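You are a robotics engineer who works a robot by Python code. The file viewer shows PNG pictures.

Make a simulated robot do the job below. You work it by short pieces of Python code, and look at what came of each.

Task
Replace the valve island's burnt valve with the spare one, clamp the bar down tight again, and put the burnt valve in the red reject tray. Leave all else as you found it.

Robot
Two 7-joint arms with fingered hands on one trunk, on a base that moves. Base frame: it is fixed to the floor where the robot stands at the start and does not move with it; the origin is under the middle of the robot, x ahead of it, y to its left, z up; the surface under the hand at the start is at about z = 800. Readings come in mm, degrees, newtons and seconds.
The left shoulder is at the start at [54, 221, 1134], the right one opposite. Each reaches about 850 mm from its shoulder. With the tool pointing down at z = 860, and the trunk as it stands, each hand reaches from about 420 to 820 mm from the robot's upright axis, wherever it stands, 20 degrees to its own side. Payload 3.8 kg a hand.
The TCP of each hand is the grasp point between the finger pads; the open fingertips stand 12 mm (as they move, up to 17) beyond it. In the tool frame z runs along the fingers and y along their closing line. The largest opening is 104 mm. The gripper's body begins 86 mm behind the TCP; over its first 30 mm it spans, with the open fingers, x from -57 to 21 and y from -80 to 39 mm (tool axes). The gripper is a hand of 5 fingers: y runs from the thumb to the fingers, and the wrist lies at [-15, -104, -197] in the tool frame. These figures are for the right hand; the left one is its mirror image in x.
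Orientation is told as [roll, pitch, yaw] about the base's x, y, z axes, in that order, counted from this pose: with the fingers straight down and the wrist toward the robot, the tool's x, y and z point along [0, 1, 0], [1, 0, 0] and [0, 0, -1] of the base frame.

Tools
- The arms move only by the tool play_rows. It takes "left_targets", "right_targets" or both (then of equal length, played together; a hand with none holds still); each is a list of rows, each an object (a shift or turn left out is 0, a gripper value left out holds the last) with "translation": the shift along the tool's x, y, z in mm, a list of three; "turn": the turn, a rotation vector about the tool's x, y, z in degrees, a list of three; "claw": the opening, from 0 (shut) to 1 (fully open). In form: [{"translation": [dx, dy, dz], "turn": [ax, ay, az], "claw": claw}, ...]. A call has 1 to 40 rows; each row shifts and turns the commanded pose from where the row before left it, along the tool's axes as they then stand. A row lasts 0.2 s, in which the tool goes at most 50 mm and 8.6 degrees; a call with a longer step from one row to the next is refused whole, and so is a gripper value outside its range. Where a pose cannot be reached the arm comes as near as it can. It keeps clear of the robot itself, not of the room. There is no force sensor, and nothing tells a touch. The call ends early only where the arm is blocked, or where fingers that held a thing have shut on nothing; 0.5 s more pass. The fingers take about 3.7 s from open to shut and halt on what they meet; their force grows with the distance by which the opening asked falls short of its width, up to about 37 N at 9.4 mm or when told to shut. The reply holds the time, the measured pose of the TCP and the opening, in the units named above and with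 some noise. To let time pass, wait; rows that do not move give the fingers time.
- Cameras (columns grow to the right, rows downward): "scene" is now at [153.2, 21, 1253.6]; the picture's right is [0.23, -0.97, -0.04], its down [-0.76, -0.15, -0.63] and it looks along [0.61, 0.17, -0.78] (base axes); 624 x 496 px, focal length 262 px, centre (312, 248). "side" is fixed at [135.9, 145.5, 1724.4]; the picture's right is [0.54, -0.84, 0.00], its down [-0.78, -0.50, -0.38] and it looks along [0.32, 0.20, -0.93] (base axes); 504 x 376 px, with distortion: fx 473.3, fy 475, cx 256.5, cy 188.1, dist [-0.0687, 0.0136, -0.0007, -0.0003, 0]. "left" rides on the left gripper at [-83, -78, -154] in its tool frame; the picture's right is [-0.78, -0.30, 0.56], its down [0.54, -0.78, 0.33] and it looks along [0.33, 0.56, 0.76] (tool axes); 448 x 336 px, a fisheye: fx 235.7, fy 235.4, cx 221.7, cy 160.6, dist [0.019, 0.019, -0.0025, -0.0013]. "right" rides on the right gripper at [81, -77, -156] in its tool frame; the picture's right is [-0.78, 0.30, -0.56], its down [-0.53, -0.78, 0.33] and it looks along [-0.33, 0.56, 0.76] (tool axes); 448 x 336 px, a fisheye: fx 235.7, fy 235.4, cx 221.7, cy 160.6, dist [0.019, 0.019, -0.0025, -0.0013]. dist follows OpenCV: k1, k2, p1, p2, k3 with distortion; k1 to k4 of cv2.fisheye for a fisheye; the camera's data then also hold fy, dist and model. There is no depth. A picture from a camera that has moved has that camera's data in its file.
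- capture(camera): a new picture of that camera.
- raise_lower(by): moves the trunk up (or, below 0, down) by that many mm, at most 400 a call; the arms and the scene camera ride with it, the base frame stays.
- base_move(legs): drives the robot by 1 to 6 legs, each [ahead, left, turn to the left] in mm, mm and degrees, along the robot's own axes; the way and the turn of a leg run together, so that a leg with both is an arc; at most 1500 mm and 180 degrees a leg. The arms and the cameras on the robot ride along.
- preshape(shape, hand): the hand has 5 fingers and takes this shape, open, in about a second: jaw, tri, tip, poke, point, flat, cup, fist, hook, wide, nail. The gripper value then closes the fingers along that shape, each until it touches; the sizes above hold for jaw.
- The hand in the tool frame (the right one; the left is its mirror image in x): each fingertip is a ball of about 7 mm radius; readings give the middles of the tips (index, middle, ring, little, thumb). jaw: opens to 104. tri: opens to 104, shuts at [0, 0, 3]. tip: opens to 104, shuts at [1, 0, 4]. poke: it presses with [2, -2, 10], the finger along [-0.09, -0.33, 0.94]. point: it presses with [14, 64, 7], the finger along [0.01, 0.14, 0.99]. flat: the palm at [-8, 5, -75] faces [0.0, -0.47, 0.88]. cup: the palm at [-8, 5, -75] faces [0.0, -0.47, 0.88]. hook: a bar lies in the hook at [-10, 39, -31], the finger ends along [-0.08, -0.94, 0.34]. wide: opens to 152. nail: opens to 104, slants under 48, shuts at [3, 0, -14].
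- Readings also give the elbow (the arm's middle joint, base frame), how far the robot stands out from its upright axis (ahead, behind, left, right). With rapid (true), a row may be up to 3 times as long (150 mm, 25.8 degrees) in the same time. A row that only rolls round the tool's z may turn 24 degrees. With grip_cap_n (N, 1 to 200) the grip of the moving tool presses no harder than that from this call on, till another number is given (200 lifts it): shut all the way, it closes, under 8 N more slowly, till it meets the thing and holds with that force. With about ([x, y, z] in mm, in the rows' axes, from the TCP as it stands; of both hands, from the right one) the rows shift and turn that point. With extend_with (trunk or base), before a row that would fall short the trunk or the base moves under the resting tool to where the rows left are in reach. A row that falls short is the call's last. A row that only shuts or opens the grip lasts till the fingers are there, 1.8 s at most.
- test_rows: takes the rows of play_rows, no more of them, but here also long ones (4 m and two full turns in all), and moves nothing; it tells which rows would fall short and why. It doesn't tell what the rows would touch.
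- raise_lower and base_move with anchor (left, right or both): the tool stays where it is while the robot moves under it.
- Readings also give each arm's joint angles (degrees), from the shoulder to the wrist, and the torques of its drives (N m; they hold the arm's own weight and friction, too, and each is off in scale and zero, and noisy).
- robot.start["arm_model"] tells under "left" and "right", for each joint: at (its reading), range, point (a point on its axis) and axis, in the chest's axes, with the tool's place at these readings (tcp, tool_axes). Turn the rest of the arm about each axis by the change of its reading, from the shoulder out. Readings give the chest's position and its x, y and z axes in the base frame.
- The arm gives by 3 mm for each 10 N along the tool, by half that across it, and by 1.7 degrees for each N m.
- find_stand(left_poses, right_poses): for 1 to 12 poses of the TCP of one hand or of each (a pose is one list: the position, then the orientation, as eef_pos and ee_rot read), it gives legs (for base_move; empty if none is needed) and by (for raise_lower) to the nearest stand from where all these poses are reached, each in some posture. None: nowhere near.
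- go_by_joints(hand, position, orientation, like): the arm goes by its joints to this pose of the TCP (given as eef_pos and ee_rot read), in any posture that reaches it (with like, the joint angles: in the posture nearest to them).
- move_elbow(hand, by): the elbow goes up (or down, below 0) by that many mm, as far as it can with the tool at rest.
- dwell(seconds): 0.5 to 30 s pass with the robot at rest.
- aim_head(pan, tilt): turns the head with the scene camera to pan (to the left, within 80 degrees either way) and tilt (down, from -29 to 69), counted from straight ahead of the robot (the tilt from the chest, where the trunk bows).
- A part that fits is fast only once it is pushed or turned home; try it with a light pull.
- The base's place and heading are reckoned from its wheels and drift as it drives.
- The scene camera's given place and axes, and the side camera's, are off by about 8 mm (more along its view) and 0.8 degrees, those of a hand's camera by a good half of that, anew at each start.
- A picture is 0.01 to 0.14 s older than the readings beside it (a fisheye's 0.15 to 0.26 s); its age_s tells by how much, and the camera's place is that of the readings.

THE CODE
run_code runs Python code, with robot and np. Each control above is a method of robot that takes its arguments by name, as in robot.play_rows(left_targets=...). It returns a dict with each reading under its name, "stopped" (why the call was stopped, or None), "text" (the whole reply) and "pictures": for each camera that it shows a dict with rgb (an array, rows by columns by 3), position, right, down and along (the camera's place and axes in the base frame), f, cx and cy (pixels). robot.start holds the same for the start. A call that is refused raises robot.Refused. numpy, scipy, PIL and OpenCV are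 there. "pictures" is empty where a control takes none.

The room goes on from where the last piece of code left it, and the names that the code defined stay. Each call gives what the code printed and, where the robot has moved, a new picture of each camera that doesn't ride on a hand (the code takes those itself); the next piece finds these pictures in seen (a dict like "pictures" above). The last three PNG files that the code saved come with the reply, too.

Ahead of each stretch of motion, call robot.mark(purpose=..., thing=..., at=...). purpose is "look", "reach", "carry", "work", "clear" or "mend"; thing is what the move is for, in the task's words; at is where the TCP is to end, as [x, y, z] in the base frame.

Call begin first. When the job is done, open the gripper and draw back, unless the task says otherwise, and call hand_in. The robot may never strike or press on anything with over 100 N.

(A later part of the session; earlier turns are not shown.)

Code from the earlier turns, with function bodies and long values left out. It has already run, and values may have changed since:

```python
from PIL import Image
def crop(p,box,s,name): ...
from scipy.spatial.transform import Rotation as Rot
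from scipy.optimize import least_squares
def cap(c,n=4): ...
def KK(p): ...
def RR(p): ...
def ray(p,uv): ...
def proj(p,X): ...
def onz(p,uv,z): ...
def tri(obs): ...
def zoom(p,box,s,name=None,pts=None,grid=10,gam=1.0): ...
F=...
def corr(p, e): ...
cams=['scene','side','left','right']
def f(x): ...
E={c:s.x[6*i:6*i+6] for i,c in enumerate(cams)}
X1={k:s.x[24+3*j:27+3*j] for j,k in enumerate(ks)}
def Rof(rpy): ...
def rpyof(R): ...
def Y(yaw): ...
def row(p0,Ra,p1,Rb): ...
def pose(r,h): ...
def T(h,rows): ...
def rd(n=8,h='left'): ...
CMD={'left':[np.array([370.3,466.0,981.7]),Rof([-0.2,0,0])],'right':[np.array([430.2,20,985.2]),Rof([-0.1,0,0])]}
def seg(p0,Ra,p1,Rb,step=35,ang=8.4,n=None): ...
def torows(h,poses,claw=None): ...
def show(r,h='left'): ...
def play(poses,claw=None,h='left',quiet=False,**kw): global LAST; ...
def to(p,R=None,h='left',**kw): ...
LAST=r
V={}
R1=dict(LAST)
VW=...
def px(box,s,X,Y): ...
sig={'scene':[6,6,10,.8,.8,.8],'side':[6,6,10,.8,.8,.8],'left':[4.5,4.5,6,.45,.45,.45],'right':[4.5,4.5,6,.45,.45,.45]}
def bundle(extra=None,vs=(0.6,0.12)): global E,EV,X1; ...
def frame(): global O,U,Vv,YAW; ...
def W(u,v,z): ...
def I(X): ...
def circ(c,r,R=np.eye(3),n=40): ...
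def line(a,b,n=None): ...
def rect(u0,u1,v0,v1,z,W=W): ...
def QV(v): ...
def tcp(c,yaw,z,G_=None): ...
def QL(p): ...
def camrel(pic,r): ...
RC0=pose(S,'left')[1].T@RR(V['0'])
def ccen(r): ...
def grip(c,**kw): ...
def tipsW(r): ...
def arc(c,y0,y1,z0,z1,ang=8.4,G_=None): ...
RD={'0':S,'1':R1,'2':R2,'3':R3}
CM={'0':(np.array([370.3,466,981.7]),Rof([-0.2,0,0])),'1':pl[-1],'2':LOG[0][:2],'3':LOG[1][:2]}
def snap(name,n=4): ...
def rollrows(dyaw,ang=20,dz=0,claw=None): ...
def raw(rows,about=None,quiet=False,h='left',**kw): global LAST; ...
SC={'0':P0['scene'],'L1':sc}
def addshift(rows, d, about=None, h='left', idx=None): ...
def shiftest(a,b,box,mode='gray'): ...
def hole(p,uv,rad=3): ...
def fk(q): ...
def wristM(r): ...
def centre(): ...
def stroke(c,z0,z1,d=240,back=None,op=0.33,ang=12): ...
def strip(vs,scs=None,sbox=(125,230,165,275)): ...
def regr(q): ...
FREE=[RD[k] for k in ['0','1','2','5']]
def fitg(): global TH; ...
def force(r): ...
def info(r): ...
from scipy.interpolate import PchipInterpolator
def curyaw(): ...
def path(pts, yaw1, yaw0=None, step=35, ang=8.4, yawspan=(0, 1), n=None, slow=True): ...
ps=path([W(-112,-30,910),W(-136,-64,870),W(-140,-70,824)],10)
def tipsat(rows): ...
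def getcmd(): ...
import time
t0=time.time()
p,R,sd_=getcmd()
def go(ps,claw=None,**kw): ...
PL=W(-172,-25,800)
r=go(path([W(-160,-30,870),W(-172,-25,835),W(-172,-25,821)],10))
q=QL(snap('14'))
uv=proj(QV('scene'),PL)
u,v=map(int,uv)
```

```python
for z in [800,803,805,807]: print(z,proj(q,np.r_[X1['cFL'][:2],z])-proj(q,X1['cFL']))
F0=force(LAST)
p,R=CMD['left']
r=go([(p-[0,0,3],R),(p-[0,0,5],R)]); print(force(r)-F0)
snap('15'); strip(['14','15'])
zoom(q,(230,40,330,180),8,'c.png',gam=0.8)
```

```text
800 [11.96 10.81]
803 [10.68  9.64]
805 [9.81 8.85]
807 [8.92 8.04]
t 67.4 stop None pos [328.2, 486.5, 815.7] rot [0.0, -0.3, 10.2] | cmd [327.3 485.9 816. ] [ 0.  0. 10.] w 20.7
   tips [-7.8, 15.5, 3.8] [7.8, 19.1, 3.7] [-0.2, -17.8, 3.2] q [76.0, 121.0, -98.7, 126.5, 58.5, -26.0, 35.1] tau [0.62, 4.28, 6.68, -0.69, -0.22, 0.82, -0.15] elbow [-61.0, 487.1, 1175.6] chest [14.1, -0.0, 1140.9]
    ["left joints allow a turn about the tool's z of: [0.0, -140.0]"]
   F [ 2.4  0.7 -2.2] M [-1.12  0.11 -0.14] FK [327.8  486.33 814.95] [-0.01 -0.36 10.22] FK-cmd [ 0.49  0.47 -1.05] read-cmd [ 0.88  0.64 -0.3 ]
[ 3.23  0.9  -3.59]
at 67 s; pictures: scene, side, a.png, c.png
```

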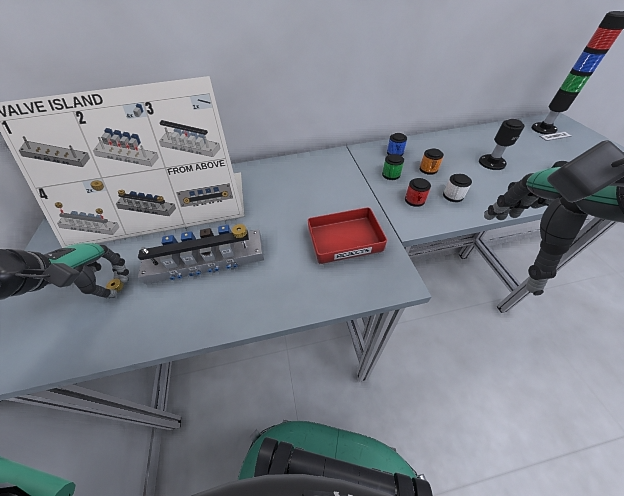

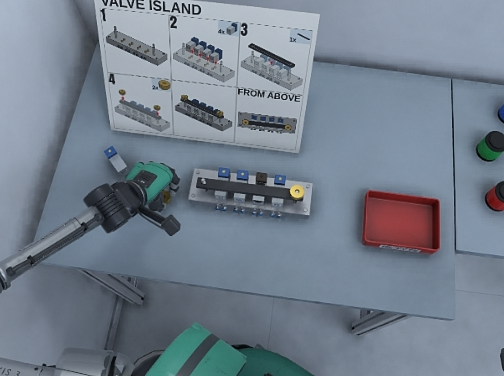

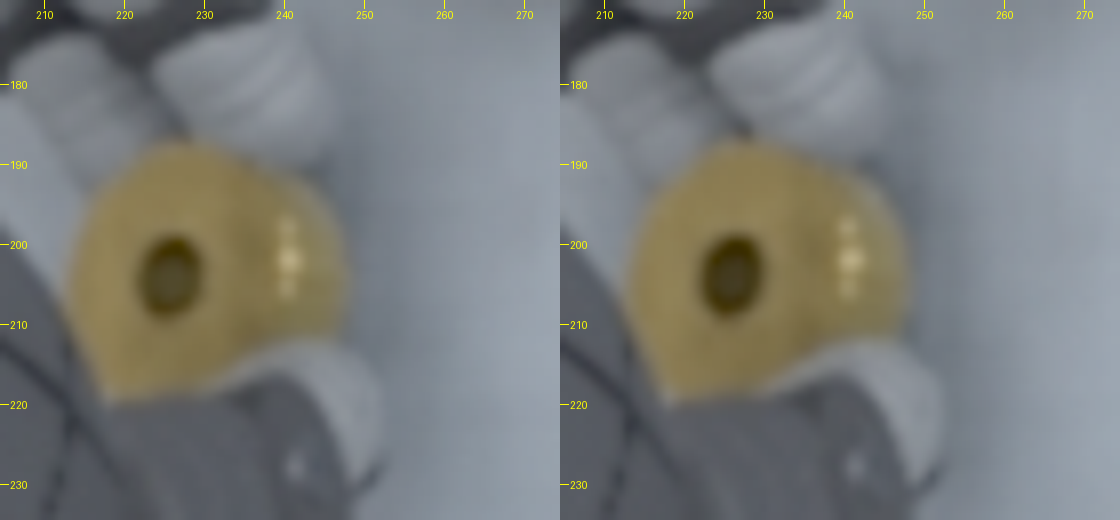

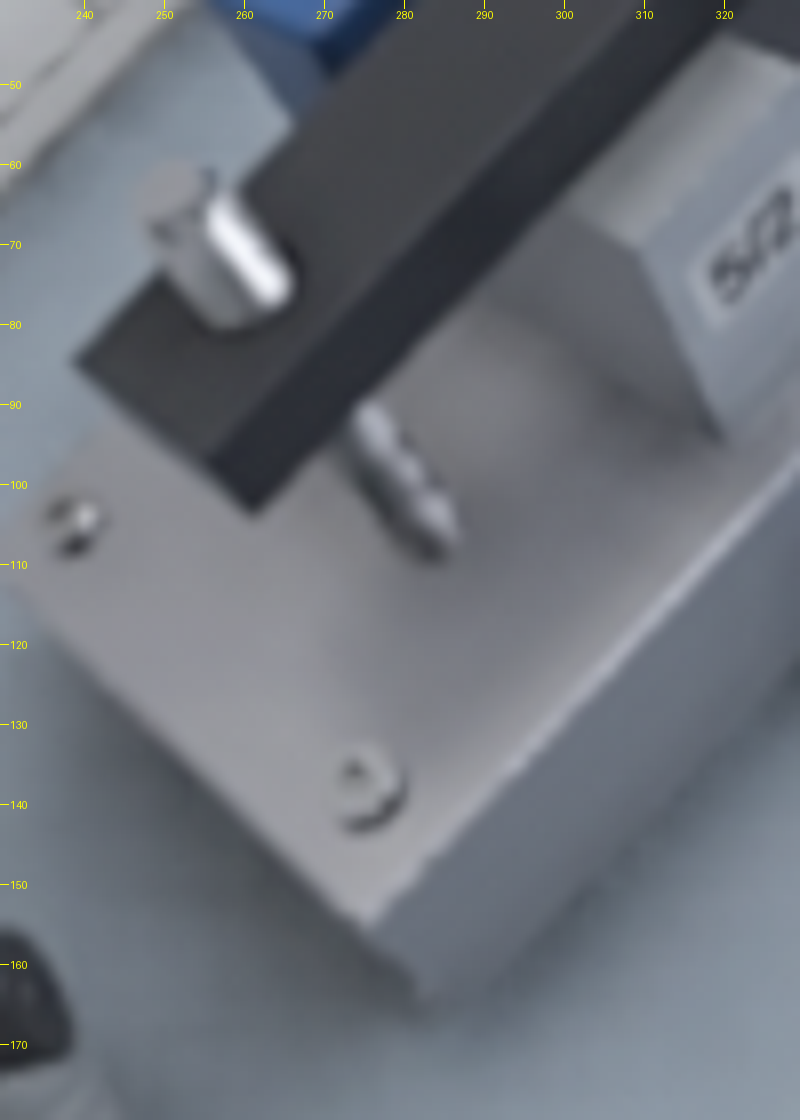

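```python
robot.mark(purpose='clear',thing='left clamp nut',at=[round(PL[0]),round(PL[1]),816])
r=grip(0.36); info(r)
snap('16'); strip(['15','16'])
SC['L9']=cap('scene',6); zoom(SC['L9'],(u-45,v-45,u+35,v+25),12,'b.png',gam=0.7)
zoom(V['16'],(225,0,345,170),8,'c.png',gam=0.8)
```

```text
t 68.9 stop None pos [326.7, 487.2, 816.0] rot [-0.2, 0.2, 10.1] | cmd [327.3 485.9 816. ] [ 0.  0. 10.] w 37.9
   tips [-9.0, 24.3, 4.2] [7.6, 26.0, 4.7] [0.1, -26.3, 3.4] q [75.6, 120.9, -98.3, 126.5, 59.3, -26.4, 34.6] tau [0.34, 4.3, 6.48, -0.45, -0.09, 0.67, -0.19] elbow [-63.3, 487.6, 1181.1] chest [14.0, -0.0, 1140.9]
    ["left joints allow a turn about the tool's z of: [0.0, -140.0]"]
   F [ 0.8  0.1 -1.7] M [-0.78 -0.05  0.02] FK [326.6  485.66 814.45] [-0.03  0.2  10.18] FK-cmd [-0.72 -0.2  -1.55] read-cmd [-0.62  1.34  0.  ]
at 69 s; pictures: scene, side, a.png, b.png, c.png
```

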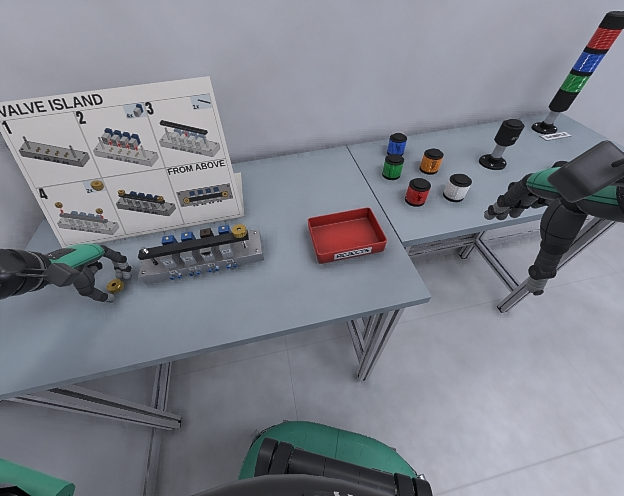

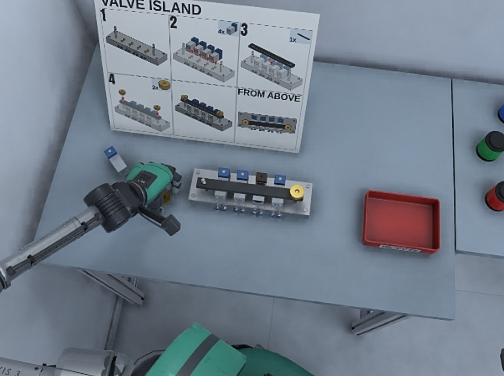

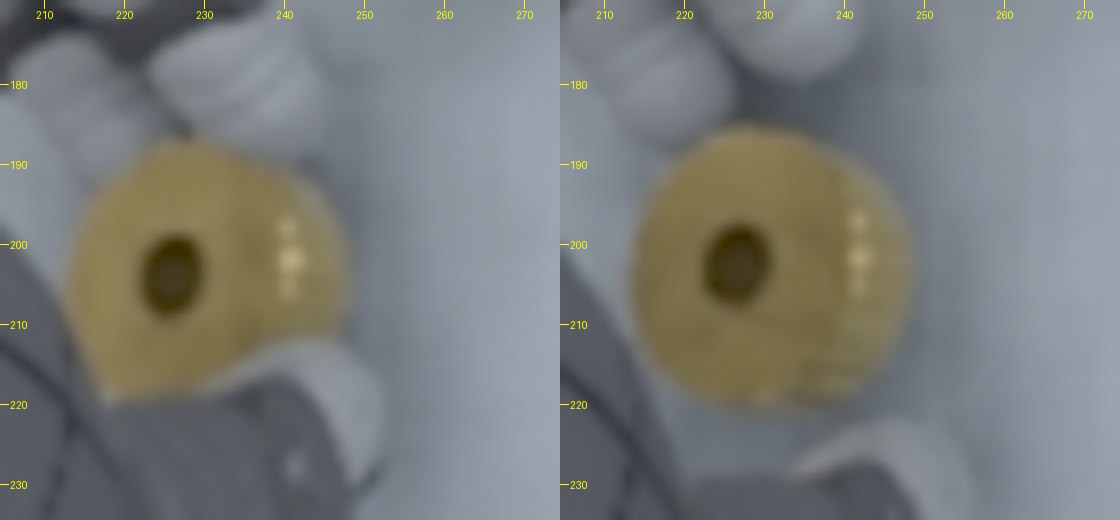

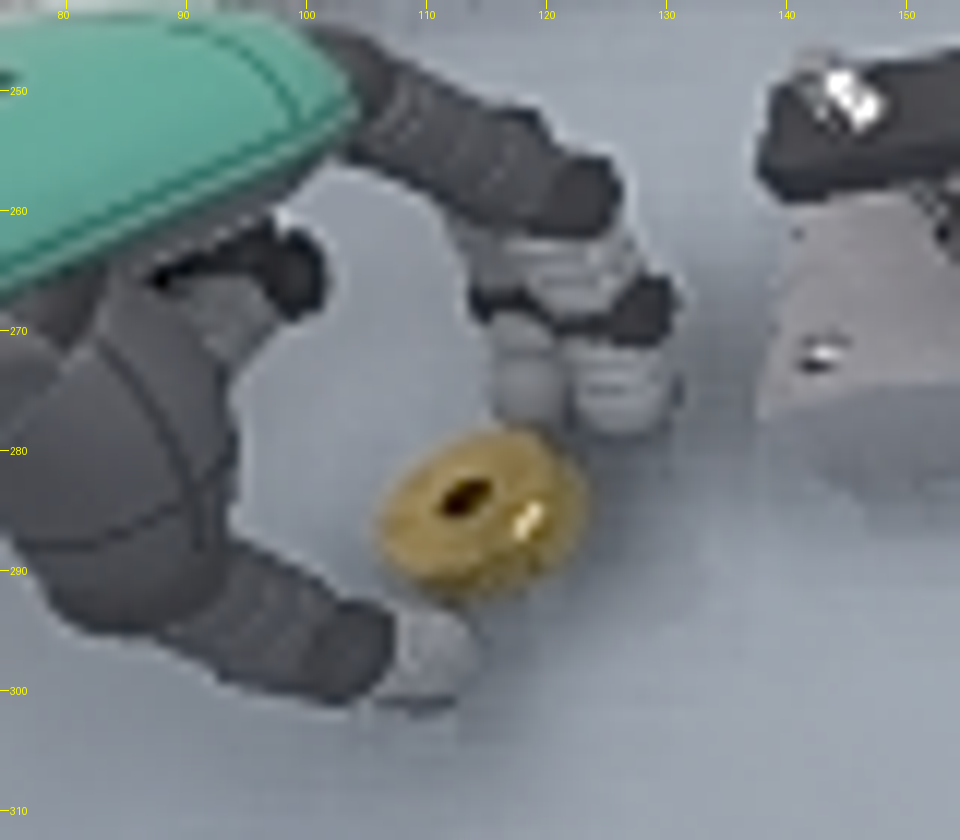

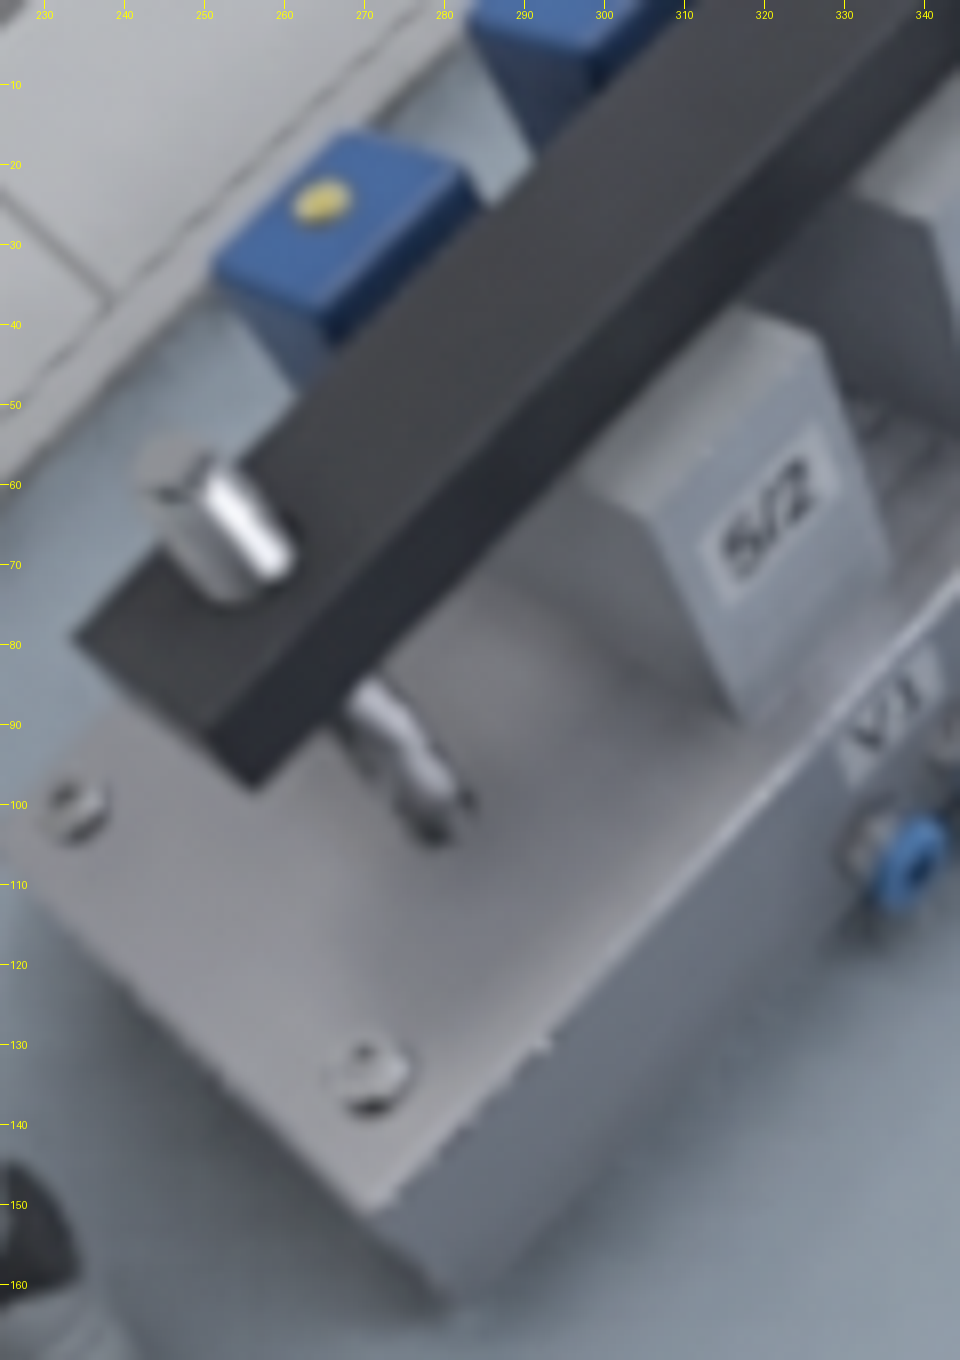

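```python
FREE+= [RD['14'],RD['16']]; fitg()
cr=np.array([np.r_[camrel(V[k],RD[k])] for k in RD]); print(cr.mean(0),cr.std(0))
MP=cr.mean(0)[:3]; MR=RC0@Rot.from_rotvec(cr.mean(0)[3:],degrees=True).as_matrix(); u_,s_,vt_=np.linalg.svd(MR); MR=u_@vt_
def tool(k,free=True):
    p,R=pose(RD[k],'left'); Rc=RR(V[k])@MR.T; u_,s_,vt_=np.linalg.svd(Rc); Rc=u_@vt_
    Rm=Rot.from_matrix([R,Rc]).mean().as_matrix(); pc=V[k]['position']-Rm@MP
    return ((p+pc+CM[k][0])/3 if free else (p+pc)/2),Rm
def campic(pic,p,R):
    q=dict(pic); q['position']=p+R@MP; q['right'],q['down'],q['along']=(R@MR).T; return q
for k in RD: print(k,tool(k,False)[0]-CM[k][0], rpyof(tool(k)[1])-rpyof(CM[k][1]))
# observations in hand views
OB={}
def ob(view,box,s,**kw):
    OB.setdefault(view,{}).update({k:px(box,s,*xy) for k,xy in kw.items()})
OB['0']={k:F[k]['left'] for k in F if 'left' in F[k]}; OB['1']={k:F[k]['l1'] for k in F if 'l1' in F[k]}
ob('2',(180,150),9,nutL=(458,468),sFL=(978,527),sBL=(735,965))
ob('3',(180,150),9,nutL=(449,455),sFL=(974,514),sBL=(732,957))
ob('4',(150,100),6,nutL1=(476,604),sBL=(797,440),led1=(827,767),led2=(947,1056),cBL=(824,365))
ob('5',(170,130),5,nutL1=(302,355),sFL=(574,321),sBL=(560,605),cFL=(627,272),cBL=(612,660))
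ob('6',(150,100),5,nutL2=(393,509),sBL=(639,362),led1=(702,610),led2=(832,833),led3=(967,1069),cBL=(658,297))
ob('7',(200,140),6,nutL3=(176,368),sBL=(466,196),led1=(549,483),led2=(711,746),led3=(880,1021),cBL=(486,120))
ob('16',(225,0),8,led1=(322,202),sBL=(75,810),sFL=(370,1075),cFL=(370,1217),tFL=(452,1305))
OF={v:{k:F[k][v] for k in F if v in F[k]} for v in ['side','scene','right','sd1']}
TIPOB=[(np.array(R1['left_fingertips'])[i],uv,1.3) for i,uv in [(0,(230.6,165.3)),(1,(215.6,175.3)),(4,(248.5,237.2))]]
STALE={'4':'yaw','5':'yaw','6':'yaw','7':'yaw','1':'yaw','2':'z'}; HELD={'3','4','6','7'}
# parametric island
PAR=dict(ox=421.6,oy=340,yaw=24.6,hs=92,zn=881,pit=38,lv=28.5,lz=865,su=115,svb=36,svf=-16,sz=826.8,cu=124.3,cvb=45,cvf=-25.5,cz=825,tz=800,
         ax=343,ay=640,az=840,bx=337.4,by=591.4,bz=830,dx=317,dy=598,dz=830)
def model(P_):
    a=np.radians(P_['yaw']); Vv_=np.array([np.cos(a),np.sin(a),0]); U_=np.array([np.sin(a),-np.cos(a),0]); O_=np.array([P_['ox'],P_['oy'],0])
    w=lambda u,v,z:O_+u*U_+v*Vv_+np.array([0,0,z]); m={}
    for s,n in [(-1,'L'),(1,'R')]:
        m['nut'+n]=w(s*P_['hs'],0,P_['zn'])
        m['sB'+n]=w(s*P_['su'],P_['svb'],P_['sz']); m['sF'+n]=w(s*P_['su'],P_['svf'],P_['sz'])
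        m['cB'+n]=w(s*P_['cu'],P_['cvb'],P_['cz']); m['cF'+n]=w(s*P_['cu'],P_['cvf'],P_['cz']); m['tF'+n]=w(s*P_['cu'],P_['cvf'],P_['tz'])
    for i,d in [(1,220),(2,460),(3,700)]: m['nutL%d'%i]=m['nutL']+[0,0,d/240]
    for i in range(4): m['led%d'%(i+1)]=w((i-1.5)*P_['pit'],P_['lv'],P_['lz'])
    for k,c in [('spled','a'),('spFR','b'),('spFL','d')]: m[k]=np.array([P_[c+'x'],P_[c+'y'],P_[c+'z']])
    return m
def tcorr(T_,e): p,R=T_; return p+R@e[:3],R@Rot.from_rotvec(e[3:],degrees=True).as_matrix()
def vsig(k): return np.array([.5,.5,1.2 if STALE.get(k)=='z' else .5,.1,.1,3 if STALE.get(k)=='yaw' else .12])
def bundle2(verbose=True):
    global PAR,E,EV,X1
    pk=list(PAR); vs=list(OB); TT={k:tool(k,k not in HELD) for k in vs}
    def unpack(x): return {c:x[6*i:6*i+6] for i,c in enumerate(cams)},dict(zip(pk,x[24:24+len(pk)])),{v:x[24+len(pk)+6*i:30+len(pk)+6*i] for i,v in enumerate(vs)}
    def res(q,o,m): kk=list(o); return ((proj(q,[m[k] for k in kk])-np.array([o[k] for k in kk]))/np.array([[0.7 if k[0] in 'ct' or k[:3]=='spF' else 0.35] for k in kk])).ravel()
    def f(x):
        Ec,P_,Ev=unpack(x); m=model(P_); r=[Ec[c]/sig[c] for c in cams]
        for v in vs: r+= [Ev[v]/vsig(v),res(corr(campic(V[v],*tcorr(TT[v],Ev[v])),Ec['left']),OB[v],m)]
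        for v in OF: r.append(res(corr(VW[v][1],Ec[VW[v][0]]),OF[v],m))
        qt=corr(campic(V['0'],np.zeros(3),np.eye(3)),Ec['left'])
        for X,uv,sg in TIPOB: r.append((proj(qt,X)-uv)/sg)
        return np.concatenate(r)
    s=least_squares(f,np.r_[np.concatenate([E[c] for c in cams]),[PAR[k] for k in pk],np.zeros(6*len(vs))],loss='soft_l1',f_scale=2)
    E,PAR,EV=unpack(s.x); X1=model(PAR); frame(); sd=unpack(np.sqrt(np.diag(np.linalg.inv(s.jac.T@s.jac))))
    print('cost',s.cost,len(s.fun)-len(s.x))
    for c in cams: print(c,E[c],sd[0][c])
    print(' '.join('%s=%.2f(%.2f)'%(k,PAR[k],sd[1][k]) for k in pk)); print(X1['nutL'],X1['nutR'])
    if verbose:
        for v in vs: print(v,EV[v])
bundle2()
```

```text
[ -82.78  -78.6  -154.39    0.05    0.11   -0.14] [0.75 1.   0.83 0.08 0.1  0.08]
0 [0.55 0.63 0.17] [ 0.09  0.01 -0.02]
1 [-0.7   0.09  1.01] [-0.05 -0.21 -0.34]
2 [ 0.52 -0.03  0.19] [ 0.04 -0.22 -0.19]
3 [ 0.3   1.77 -0.45] [-0.05 -0.19 -0.14]
4 [ 2.72  0.53 -0.95] [-0.26  0.03  0.12]
5 [ 0.92  0.71 -0.86] [ 0.13 -0.21  0.02]
6 [ 3.1   1.12 -1.19] [-0.78 -0.08  0.16]
7 [ 4.55  0.34 -2.24] [-0.82  0.31 -0.  ]
8 [ 2.36  0.07 -2.07] [-0.4   0.21 -0.04]
9 [ 1.52  0.23 -1.82] [-0.08  0.1  -0.17]
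10 [1.8  0.73 0.16] [-0.44 -0.04  0.22]
11 [ 1.17  0.77 -1.2 ] [-0.23 -0.09  0.18]
12 [ 0.58  1.18 -0.21] [ 0.01 -0.19  0.09]
13 [30.88 -3.18 76.06] [ 0.11  0.03 49.17]
14 [0.66 0.39 0.27] [-0.04 -0.42  0.12]
15 [ 0.78  0.26 -0.65] [-0.   -0.36  0.18]
16 [-0.07  0.86 -0.41] [-0.12  0.11  0.13]
cost 33.10397020639837 168
scene [-1.68  1.72 -0.61 -0.18 -0.01  0.88] [2.74 4.04 3.28 0.4  0.31 0.24]
side [ 0.72  1.67 -4.5  -0.1   0.26  0.26] [4.34 4.76 3.84 0.29 0.26 0.26]
left [-7.77  1.8   9.14 -0.41 -0.59  0.32] [0.84 0.72 1.08 0.19 0.2  0.2 ]
right [ 2.44  1.11  2.29  0.25  0.2  -0.06] [2.59 2.24 2.28 0.33 0.35 0.34]
ox=423.04(0.49) oy=340.51(0.48) yaw=24.56(0.26) hs=92.05(0.37) zn=880.72(1.11) pit=38.01(0.17) lv=28.93(0.22) lz=864.04(1.13) su=115.12(0.45) svb=36.04(0.23) svf=-15.92(0.20) sz=826.26(1.18) cu=124.71(0.51) cvb=45.54(0.37) cvf=-25.44(0.38) cz=824.31(1.26) tz=802.42(1.93) ax=344.26(1.16) ay=641.67(2.35) az=838.35(2.91) bx=338.52(1.24) by=592.69(2.71) bz=829.07(3.67) dx=318.04(1.18) dy=599.51(2.71) dz=829.58(3.61)
[384.78 424.23 880.72] [461.3  256.78 880.72]
0 [ 0.56  0.19 -0.11 -0.01  0.06 -0.02]
1 [ 0.25 -1.42  0.11  0.06 -0.   -1.55]
2 [-0.4   0.05 -0.21 -0.   -0.02 -0.01]
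3 [ 0.08  0.66 -0.13 -0.01  0.02  0.03]
4 [ 0.16 -0.25 -0.03 -0.01 -0.01  4.71]
5 [-0.06  0.3   0.1  -0.01  0.   -2.13]
6 [-0.01 -0.46  0.08  0.03  0.01  1.85]
7 [-0.06  0.68 -0.14 -0.03 -0.02  2.83]
16 [-0.4   0.    0.15  0.01 -0.02 -0.02]
at 69 s; pictures: none, as the robot has not moved
```

```python
NR=np.array([460.9,256.3,880.7]); NL=np.array([384.5,424.0,880.7]); G=np.array([0.5,0.8,0])
p,R=CMD['left']
for y in [-150,-170,-190]:
    ps=[(p+[0,0,25],R)]; sv=CMD['left']; CMD['left']=list(ps[0])
    ps+=path([W(-165,-22,885),W(-110,-8,915),W(30,0,915),tcp(NR,y,905)],y,yaw0=10); CMD['left']=sv
    ps+=[(tcp(NR,y,879),Y(y))]
    rows=torows('left',ps); print(y,len(rows),T('left',rows+[{'turn':[0,0,-100]}]*2+[{'turn':[0,0,-10]}]*(12)))
```

```text
-150 22 left hand would fall short: row 33, 34, 35, 36 (row 33: joint 3, 7 at its end (1 is at the shoulder); short by 1.0 mm and 10.0 degrees; another posture of the arm reaches the last pose; with extend_with the robot looks for a place from which the rows are in reach)
-170 24 left hand would fall short: row 37, 38 (row 37: joint 3, 7 at its end (1 is at the shoulder); short by 1.0 mm and 10.0 degrees; another posture of the arm reaches the last pose; with extend_with the robot looks for a place from which the rows are in reach)
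-190 26 every row is in reach
at 69 s; pictures: scene, side
```

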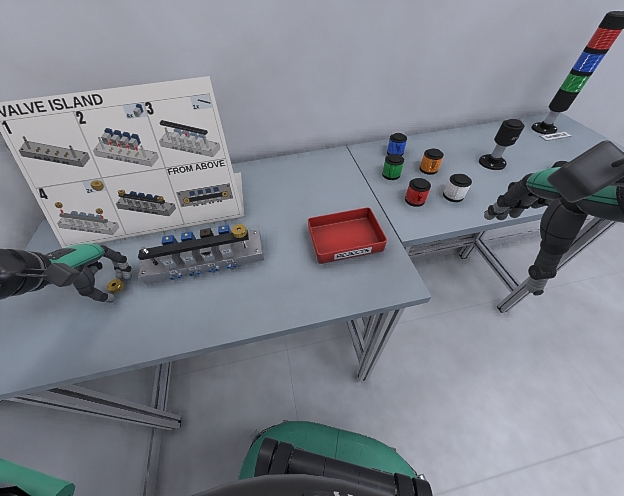

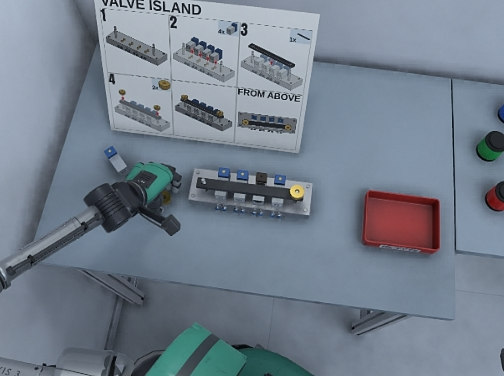

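```python
PICKL=(CMD['left'][0].copy(),CMD['left'][1].copy())
def chain(ps,fn):
    sv=CMD['left']; CMD['left']=list(ps[-1])
    try: return ps+fn()
    finally: CMD['left']=sv
y=-200
robot.mark(purpose='reach',thing='right clamp nut',at=tcp(NR,y,879).round().tolist())
ps=[(p+[0,0,8],R),(p+[0,0,26],R)]
ps=chain(ps,lambda:path([W(-165,-22,885),W(-110,-8,915),W(40,0,915),tcp(NR,y,902)],y,yaw0=10))
ps+=[(tcp(NR,y,z),Y(y)) for z in (893,884,879.5,879)]
print(T('left',torows('left',ps)+[{'turn':[0,0,-100]}]*3))
r=go(ps,0.39)
snap('17'); strip(['2','5','17'])
def QT(k,free=True): return corr(campic(V[k],*tool(k,free)),E['left'])
def allpts(): return np.array([X1[k] for k in X1 if k[:4]!='nutL' or k=='nutL'])
q=QT('17'); zoom(q,(170,100,370,300),5,'b.png',pts=proj(q,np.vstack([allpts(),tipsW(r)])),gam=0.7)
print(proj(q,X1['nutR']), tool('17')[1].T@(X1['nutR']-tool('17')[0]))
```

```text
every row is in reach
t 75.3 stop None pos [462.2, 257.3, 879.3] rot [0.1, -0.1, 159.9] | cmd [461.8 256.5 879. ] [  0.   0. 160.] w 40.9
   tips [-9.0, 27.0, 3.5] [8.7, 28.4, 4.6] [1.1, -28.2, 2.8] q [107.2, 40.3, -111.7, 82.9, 111.4, -109.6, -159.4] tau [13.83, -0.3, 6.8, -1.46, 0.25, -0.58, -0.15] elbow [291.1, 388.6, 1156.2] chest [14.1, -0.1, 1140.9]
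    ["left joints allow a turn about the tool's z of: [20.0, -310.0]"]
   F [ 0.3 -0.3 -0.5] M [-0.61 -0.04 -0.03] FK [461.65 255.51 877.56] [  0.13  -0.09 159.88] FK-cmd [-0.18 -0.99 -1.44] read-cmd [0.38 0.8  0.3 ]
[230.96 199.95] [-0.02  0.76 -1.56]
at 75 s; pictures: scene, side, a.png, b.png
```

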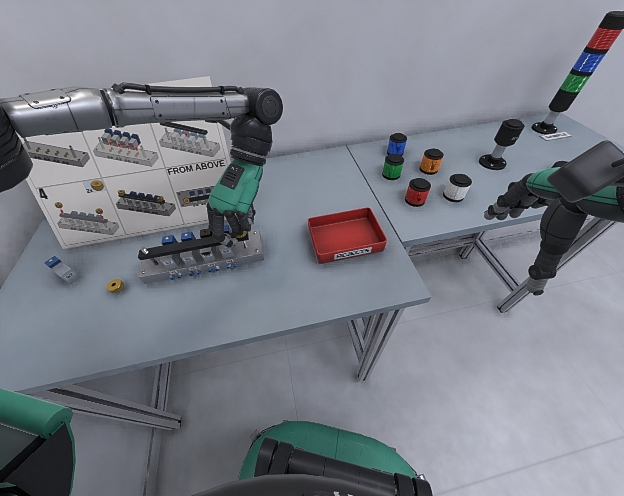

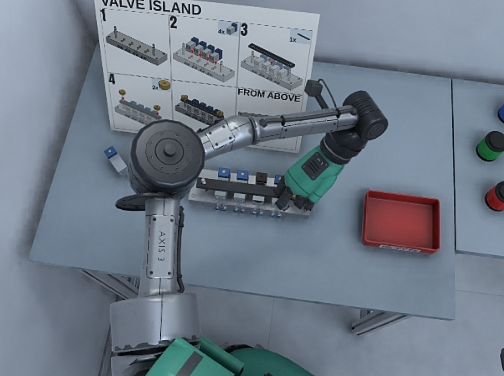

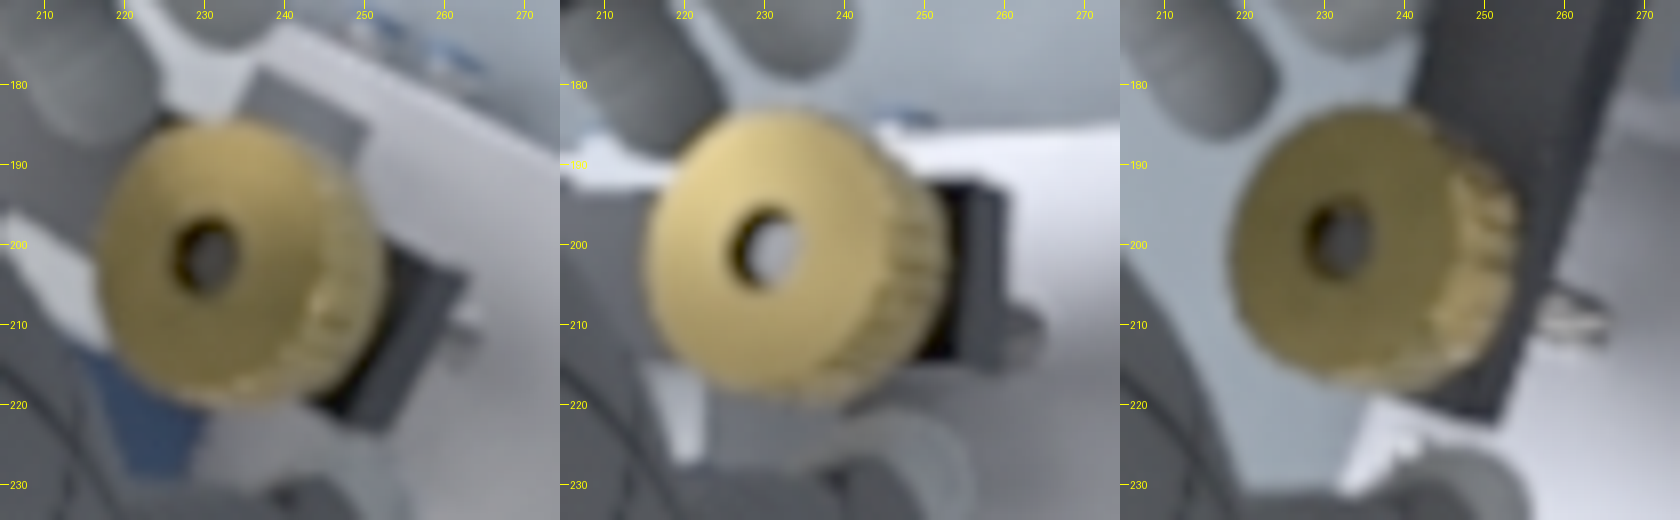

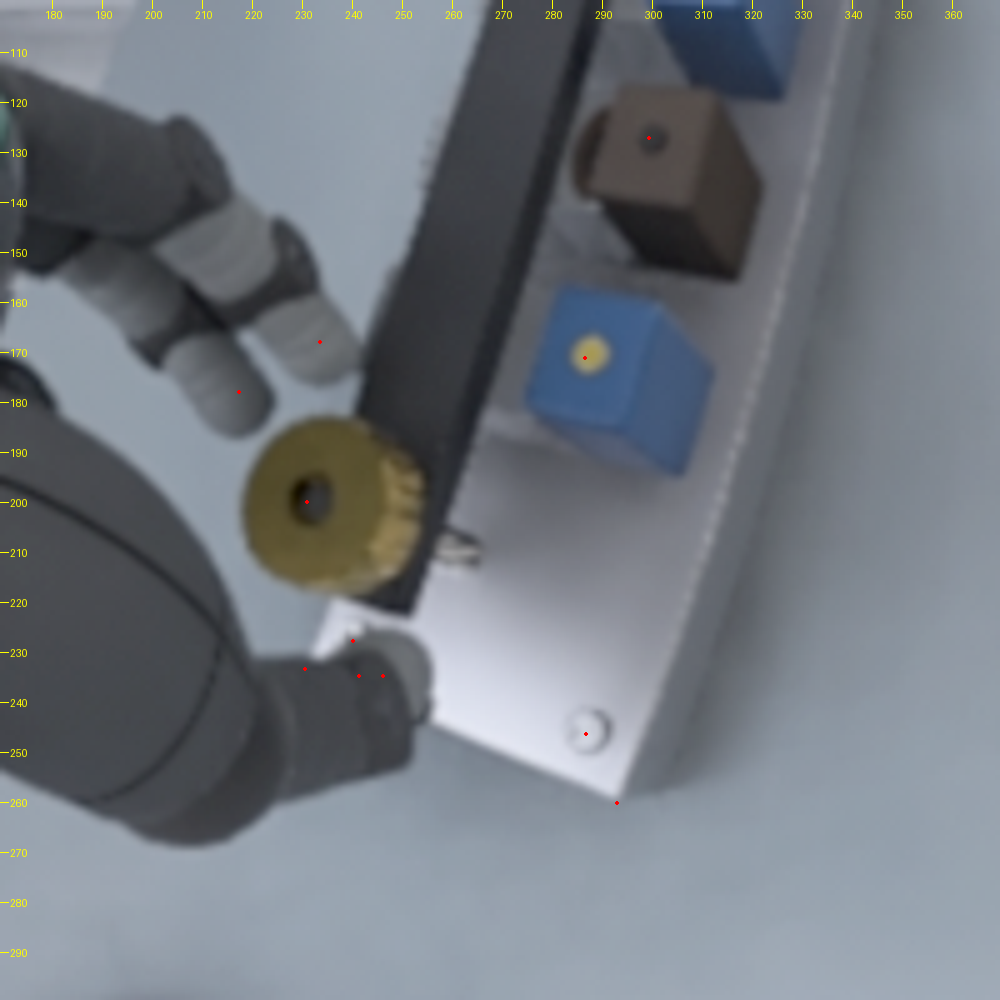

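```python
FREE.append(RD['17']); fitg()
ob('17',(170,100),5,nutR=(311,499),led4=(590,353),led3=(653,138),sBR=(588,731),cBR=(620,798))
G=np.array([0.0,0.8,0]); NR=centre(); print(NR)
robot.mark(purpose='work',thing='right clamp nut',at=tcp(NR,100,886).round().tolist())
r=raw([{'claw':0.0}]+rollrows(16,8)+rollrows(284,13,dz=1.3),about=G,grip_cap_n=28); info(r)
snap('18'); strip(['17','18'])
```

```text
[461.07 256.77 879.  ]
t 81.8 stop None pos [460.9, 255.2, 880.0] rot [-0.2, 0.0, 99.8] | cmd [461.2 256.  880.3] [  0.   0. 100.] w 19.1
   tips [-7.6, 16.9, 2.5] [8.5, 16.0, 4.3] [0.4, -17.1, 2.2] q [110.3, 45.0, -113.0, 106.8, 80.6, -108.2, 159.4] tau [14.33, -0.71, 7.79, -2.78, -0.97, -0.91, -0.04] elbow [276.2, 409.4, 1166.3] chest [14.8, -0.4, 1140.4]
    ["left joints allow a turn about the tool's z of: [320.0, -10.0]"]
   F [2.6 1.4 3. ] M [-1.22 -0.63  0.27] FK [460.08 256.53 877.66] [-0.24  0.02 99.85] FK-cmd [-1.13  0.54 -2.64] read-cmd [-0.31 -0.78 -0.3 ]
at 82 s; pictures: scene, side, a.png
```

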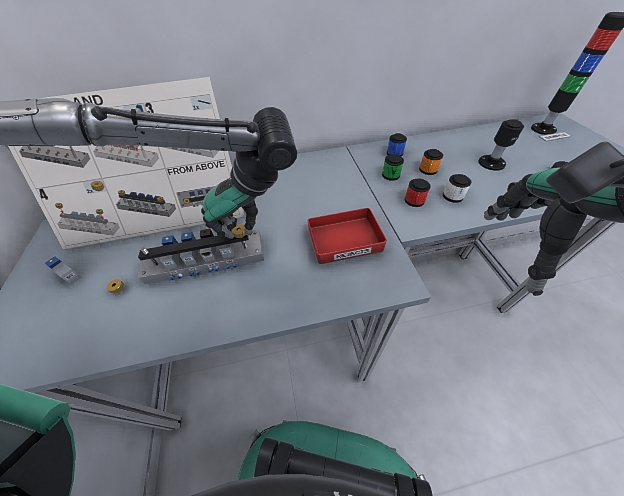

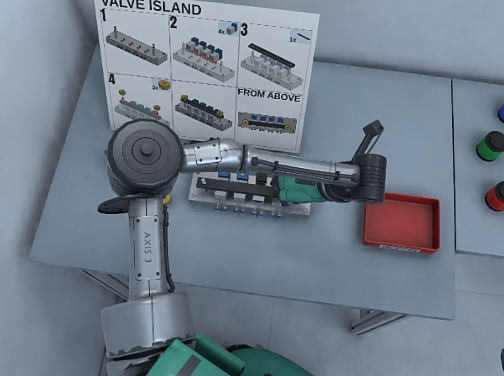

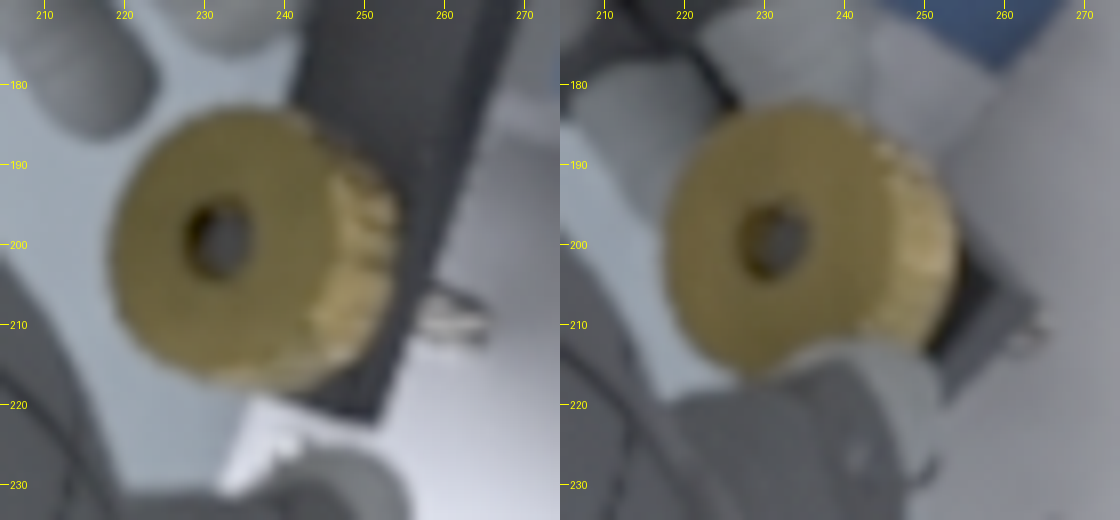

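```python
def stroke(c,z0,z1,d=240,back=None,op=0.33,ang=12,**kw):
    back=-d if back is None else back
    rows=addshift([{'claw':op}]+rollrows(back,20),np.array([c[0],c[1],z0])-centre())+[{'claw':0.0}]+rollrows(d,ang,dz=z1-z0)
    r=raw(rows,about=G,**kw); info(r)
    if r['stopped'] or 'out of reach' in r['text']: raise RuntimeError('stopped')
    return r
NR=np.array([460.7,256.6,880.7])
for i in range(1,5):
    z0=879+1.25*i
    r=stroke(NR,z0,z0+(1.25 if i<4 else 3.0),d=300,ang=13.7,grip_cap_n=15)
    snap('r%d'%i,2)
    if np.linalg.norm(force(r))>14: break
strip(['r2','r3','r4'])
```

```text
t 92.1 stop None pos [461.4, 256.8, 882.3] rot [-0.6, 0.1, 100.0] | cmd [460.8 255.8 881.5] [  0.   0. 100.] w 17.5
   tips [-7.8, 15.9, 4.8] [9.0, 16.9, 4.0] [2.5, -19.6, 3.2] q [111.3, 45.1, -113.3, 107.0, 81.0, -108.2, 159.5] tau [13.14, -1.69, 8.11, -2.48, -0.75, -0.19, -0.07] elbow [275.9, 409.8, 1171.0] chest [15.3, 1.3, 1138.6]
    ["left joints allow a turn about the tool's z of: [320.0, -10.0]"]
   F [ 3.3 -1.2  0.7] M [-0.47 -0.65  0.32] FK [461.39 257.02 882.9 ] [ -0.69   0.11 100.  ] FK-cmd [0.55 1.2  1.4 ] read-cmd [0.56 0.99 0.8 ]
t 102.5 stop None pos [461.4, 255.6, 883.7] rot [-0.3, -0.2, 100.0] | cmd [460.8 255.8 882.7] [  0.   0. 100.] w 19.8
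   tips [-8.8, 16.0, 4.5] [8.9, 16.8, 3.0] [1.9, -17.6, 2.4] q [112.6, 44.5, -114.5, 107.0, 82.2, -107.9, 159.6] tau [13.72, -1.1, 8.07, -2.46, -0.71, -1.09, -0.13] elbow [279.0, 408.7, 1176.4] chest [15.8, 1.1, 1138.5]
    ["left joints allow a turn about the tool's z of: [320.0, -10.0]"]
   F [1.1 0.8 3.9] M [-1.3  -0.34  0.17] FK [460.2  255.54 885.21] [-0.37 -0.07 99.96] FK-cmd [-0.64 -0.27  2.46] read-cmd [ 0.56 -0.21  0.95]
t 113.4 stop None pos [462.1, 254.8, 887.3] rot [0.0, 0.2, 100.0] | cmd [460.8 255.8 884. ] [  0.   0. 100.] w 21.3
   tips [-8.4, 16.2, 4.1] [8.9, 17.4, 3.5] [0.6, -18.4, 3.4] q [112.9, 44.5, -114.5, 106.8, 82.7, -107.9, 159.2] tau [14.65, -0.55, 8.38, -1.41, -0.28, -1.37, -0.2] elbow [278.4, 407.0, 1174.9] chest [15.0, 2.0, 1140.4]
    ["left joints allow a turn about the tool's z of: [320.0, -30.0]"]
   F [-1.4 -0.2  6.4] M [-1.42  0.11 -0.08] FK [460.38 255.25 886.99] [-0.04  0.14 99.98] FK-cmd [-0.46 -0.56  2.99] read-cmd [ 1.26 -1.01  3.3 ]
t 124.4 stop None pos [461.7, 256.3, 892.0] rot [0.0, -0.3, 100.3] | cmd [460.8 255.8 887. ] [  0.   0. 100.] w 19.1
   tips [-8.4, 16.2, 4.1] [8.8, 16.8, 2.8] [0.6, -18.4, 3.4] q [113.3, 44.2, -114.6, 106.5, 83.1, -108.4, 159.3] tau [12.53, -1.57, 7.21, -2.32, -0.5, -0.51, -0.17] elbow [280.2, 402.3, 1176.0] chest [15.4, 0.4, 1140.1]
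    ["left joints allow a turn about the tool's z of: [320.0, -30.0]"]
   F [ 1.6 -0.2  0. ] M [-0.69 -0.32  0.21] FK [460.9  255.76 890.15] [ -0.04  -0.27 100.29] FK-cmd [ 0.06 -0.05  3.15] read-cmd [0.86 0.49 5.  ]
at 124 s; pictures: scene, side, a.png
```

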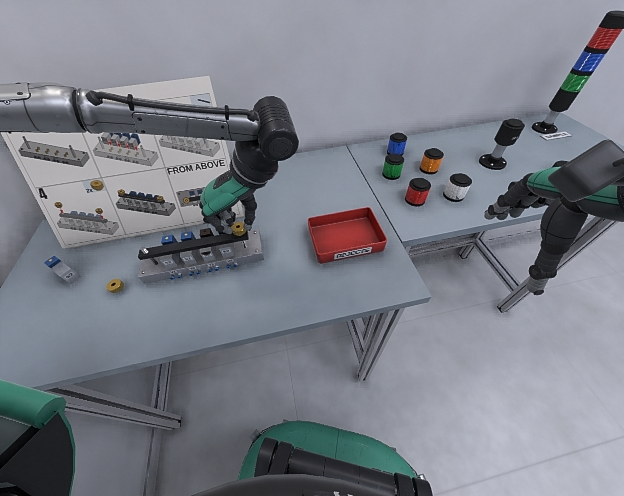

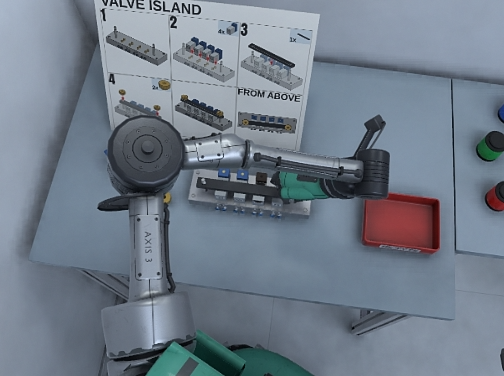

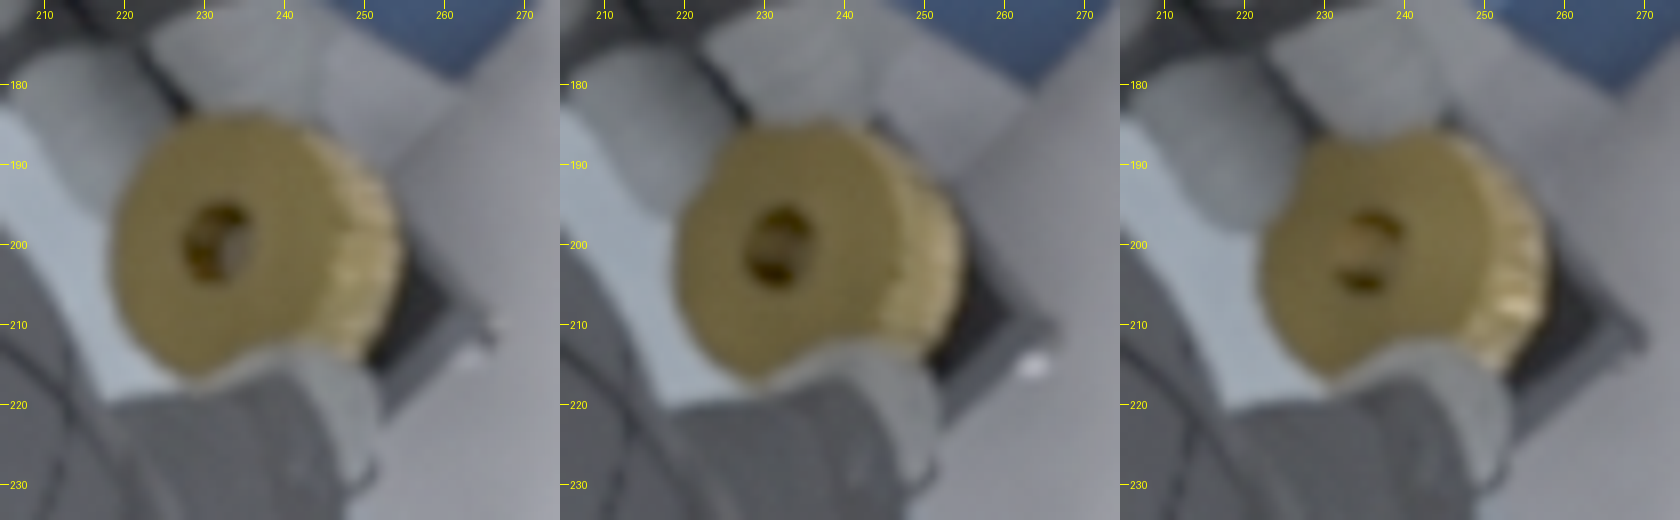

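```python
p,R,sd_=getcmd(); print(p,rpyof(R),sd_,CMD['left'][0])
for k in ['17','18','r1','r2','r3','r4']: print(k,tool(k,False)[0]-CM[k][0],RD[k]['trunk travel left (down, up)'],RD[k]['robot x, y, heading'],RD[k]['chest axes'][0])
print(LAST['text'])
SC['R1']=cap('scene',6)
Image.fromarray(np.hstack([np.array(zoom(SC[k],(210,205,270,260),14,gam=0.7)) for k in ['0','R1']])).save('b.png')
q=QT('r4',False); zoom(q,(170,70,370,270),5,'a.png',pts=proj(q,np.vstack([allpts(),tipsW(r)])),gam=0.7)
```

```text
[461.07 256.12 889.98] [ -0.     0.01 100.32] [0.25 0.61 0.28] [460.84 255.81 887.  ]
17 [0.26 0.   0.24] [-213.0, 243.0] [-0.7, -0.6, -0.1] [0.9879, 0.0, -0.1548]
18 [ 0.09 -0.51 -0.28] [-213.0, 243.0] [-0.7, -0.7, -0.1] [0.988, 0.0, -0.1542]
r1 [ 1.38  0.87 -0.03] [-213.0, 243.0] [-0.7, -0.6, -0.1] [0.9877, 0.0, -0.1562]
r2 [0.59 0.44 0.82] [-213.0, 243.0] [-0.7, -0.6, -0.1] [0.9876, 0.0, -0.1568]
r3 [ 1.21 -0.66  2.95] [-213.0, 243.0] [-0.7, -0.6, -0.1] [0.9877, -0.0001, -0.1564]
r4 [1.   0.35 4.79] [-213.0, 243.0] [-0.7, -0.6, -0.1] [0.9879, 0.0, -0.1552]
t: 124.4
left_eef_pos: [461.7, 256.3, 892.0]
left_ee_rot: [0.0, -0.3, 100.3]
left_grip_width: 19.1
left_shape: tri
left_fingertips: [[-8.4, 16.2, 4.1], [8.8, 16.8, 2.8], [25.8, -3.7, -65.1], [36.6, -5.9, -71.3], [0.6, -18.4, 3.4]]
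left_joint angles: [113.3, 44.2, -114.6, 106.5, 83.1, -108.4, 159.3]
left_joint torques: [12.53, -1.57, 7.21, -2.32, -0.5, -0.51, -0.17]
left_elbow: [280.2, 402.3, 1176.0]
right_eef_pos: [409.8, -170.1, 983.5]
right_ee_rot: [0.1, 0.0, 9.8]
right_grip_width: 103.8
right_shape: jaw
right_fingertips: [[6.6, 58.1, 3.0], [-10.8, 58.9, 4.1], [-28.3, 58.3, -0.5], [-43.8, 57.1, -19.2], [-0.1, -58.9, 1.9]]
right_joint angles: [85.8, 73.3, -65.9, 142.1, -114.7, 80.2, -121.1]
right_joint torques: [9.12, 1.68, 6.95, -1.16, -0.5, -0.41, -0.09]
right_elbow: [164.5, -491.1, 1119.9]
left joints allow a turn about the tool's z of: [320.0, -30.0]
trunk travel left (down, up): [-213.0, 243.0]
robot x, y, heading: [-0.7, -0.6, -0.1]
stands out: [519.0, 320.0, 480.0, 560.0]
chest position: [15.4, 0.4, 1140.1]
chest axes: [[0.9879, 0.0, -0.1552], [-0.0001, 1.0, -0.0001], [0.1552, 0.0001, 0.9879]]
head pan, tilt: [13.2, 42.4]
at 124 s; pictures: scene, side, b.png, a.png
```

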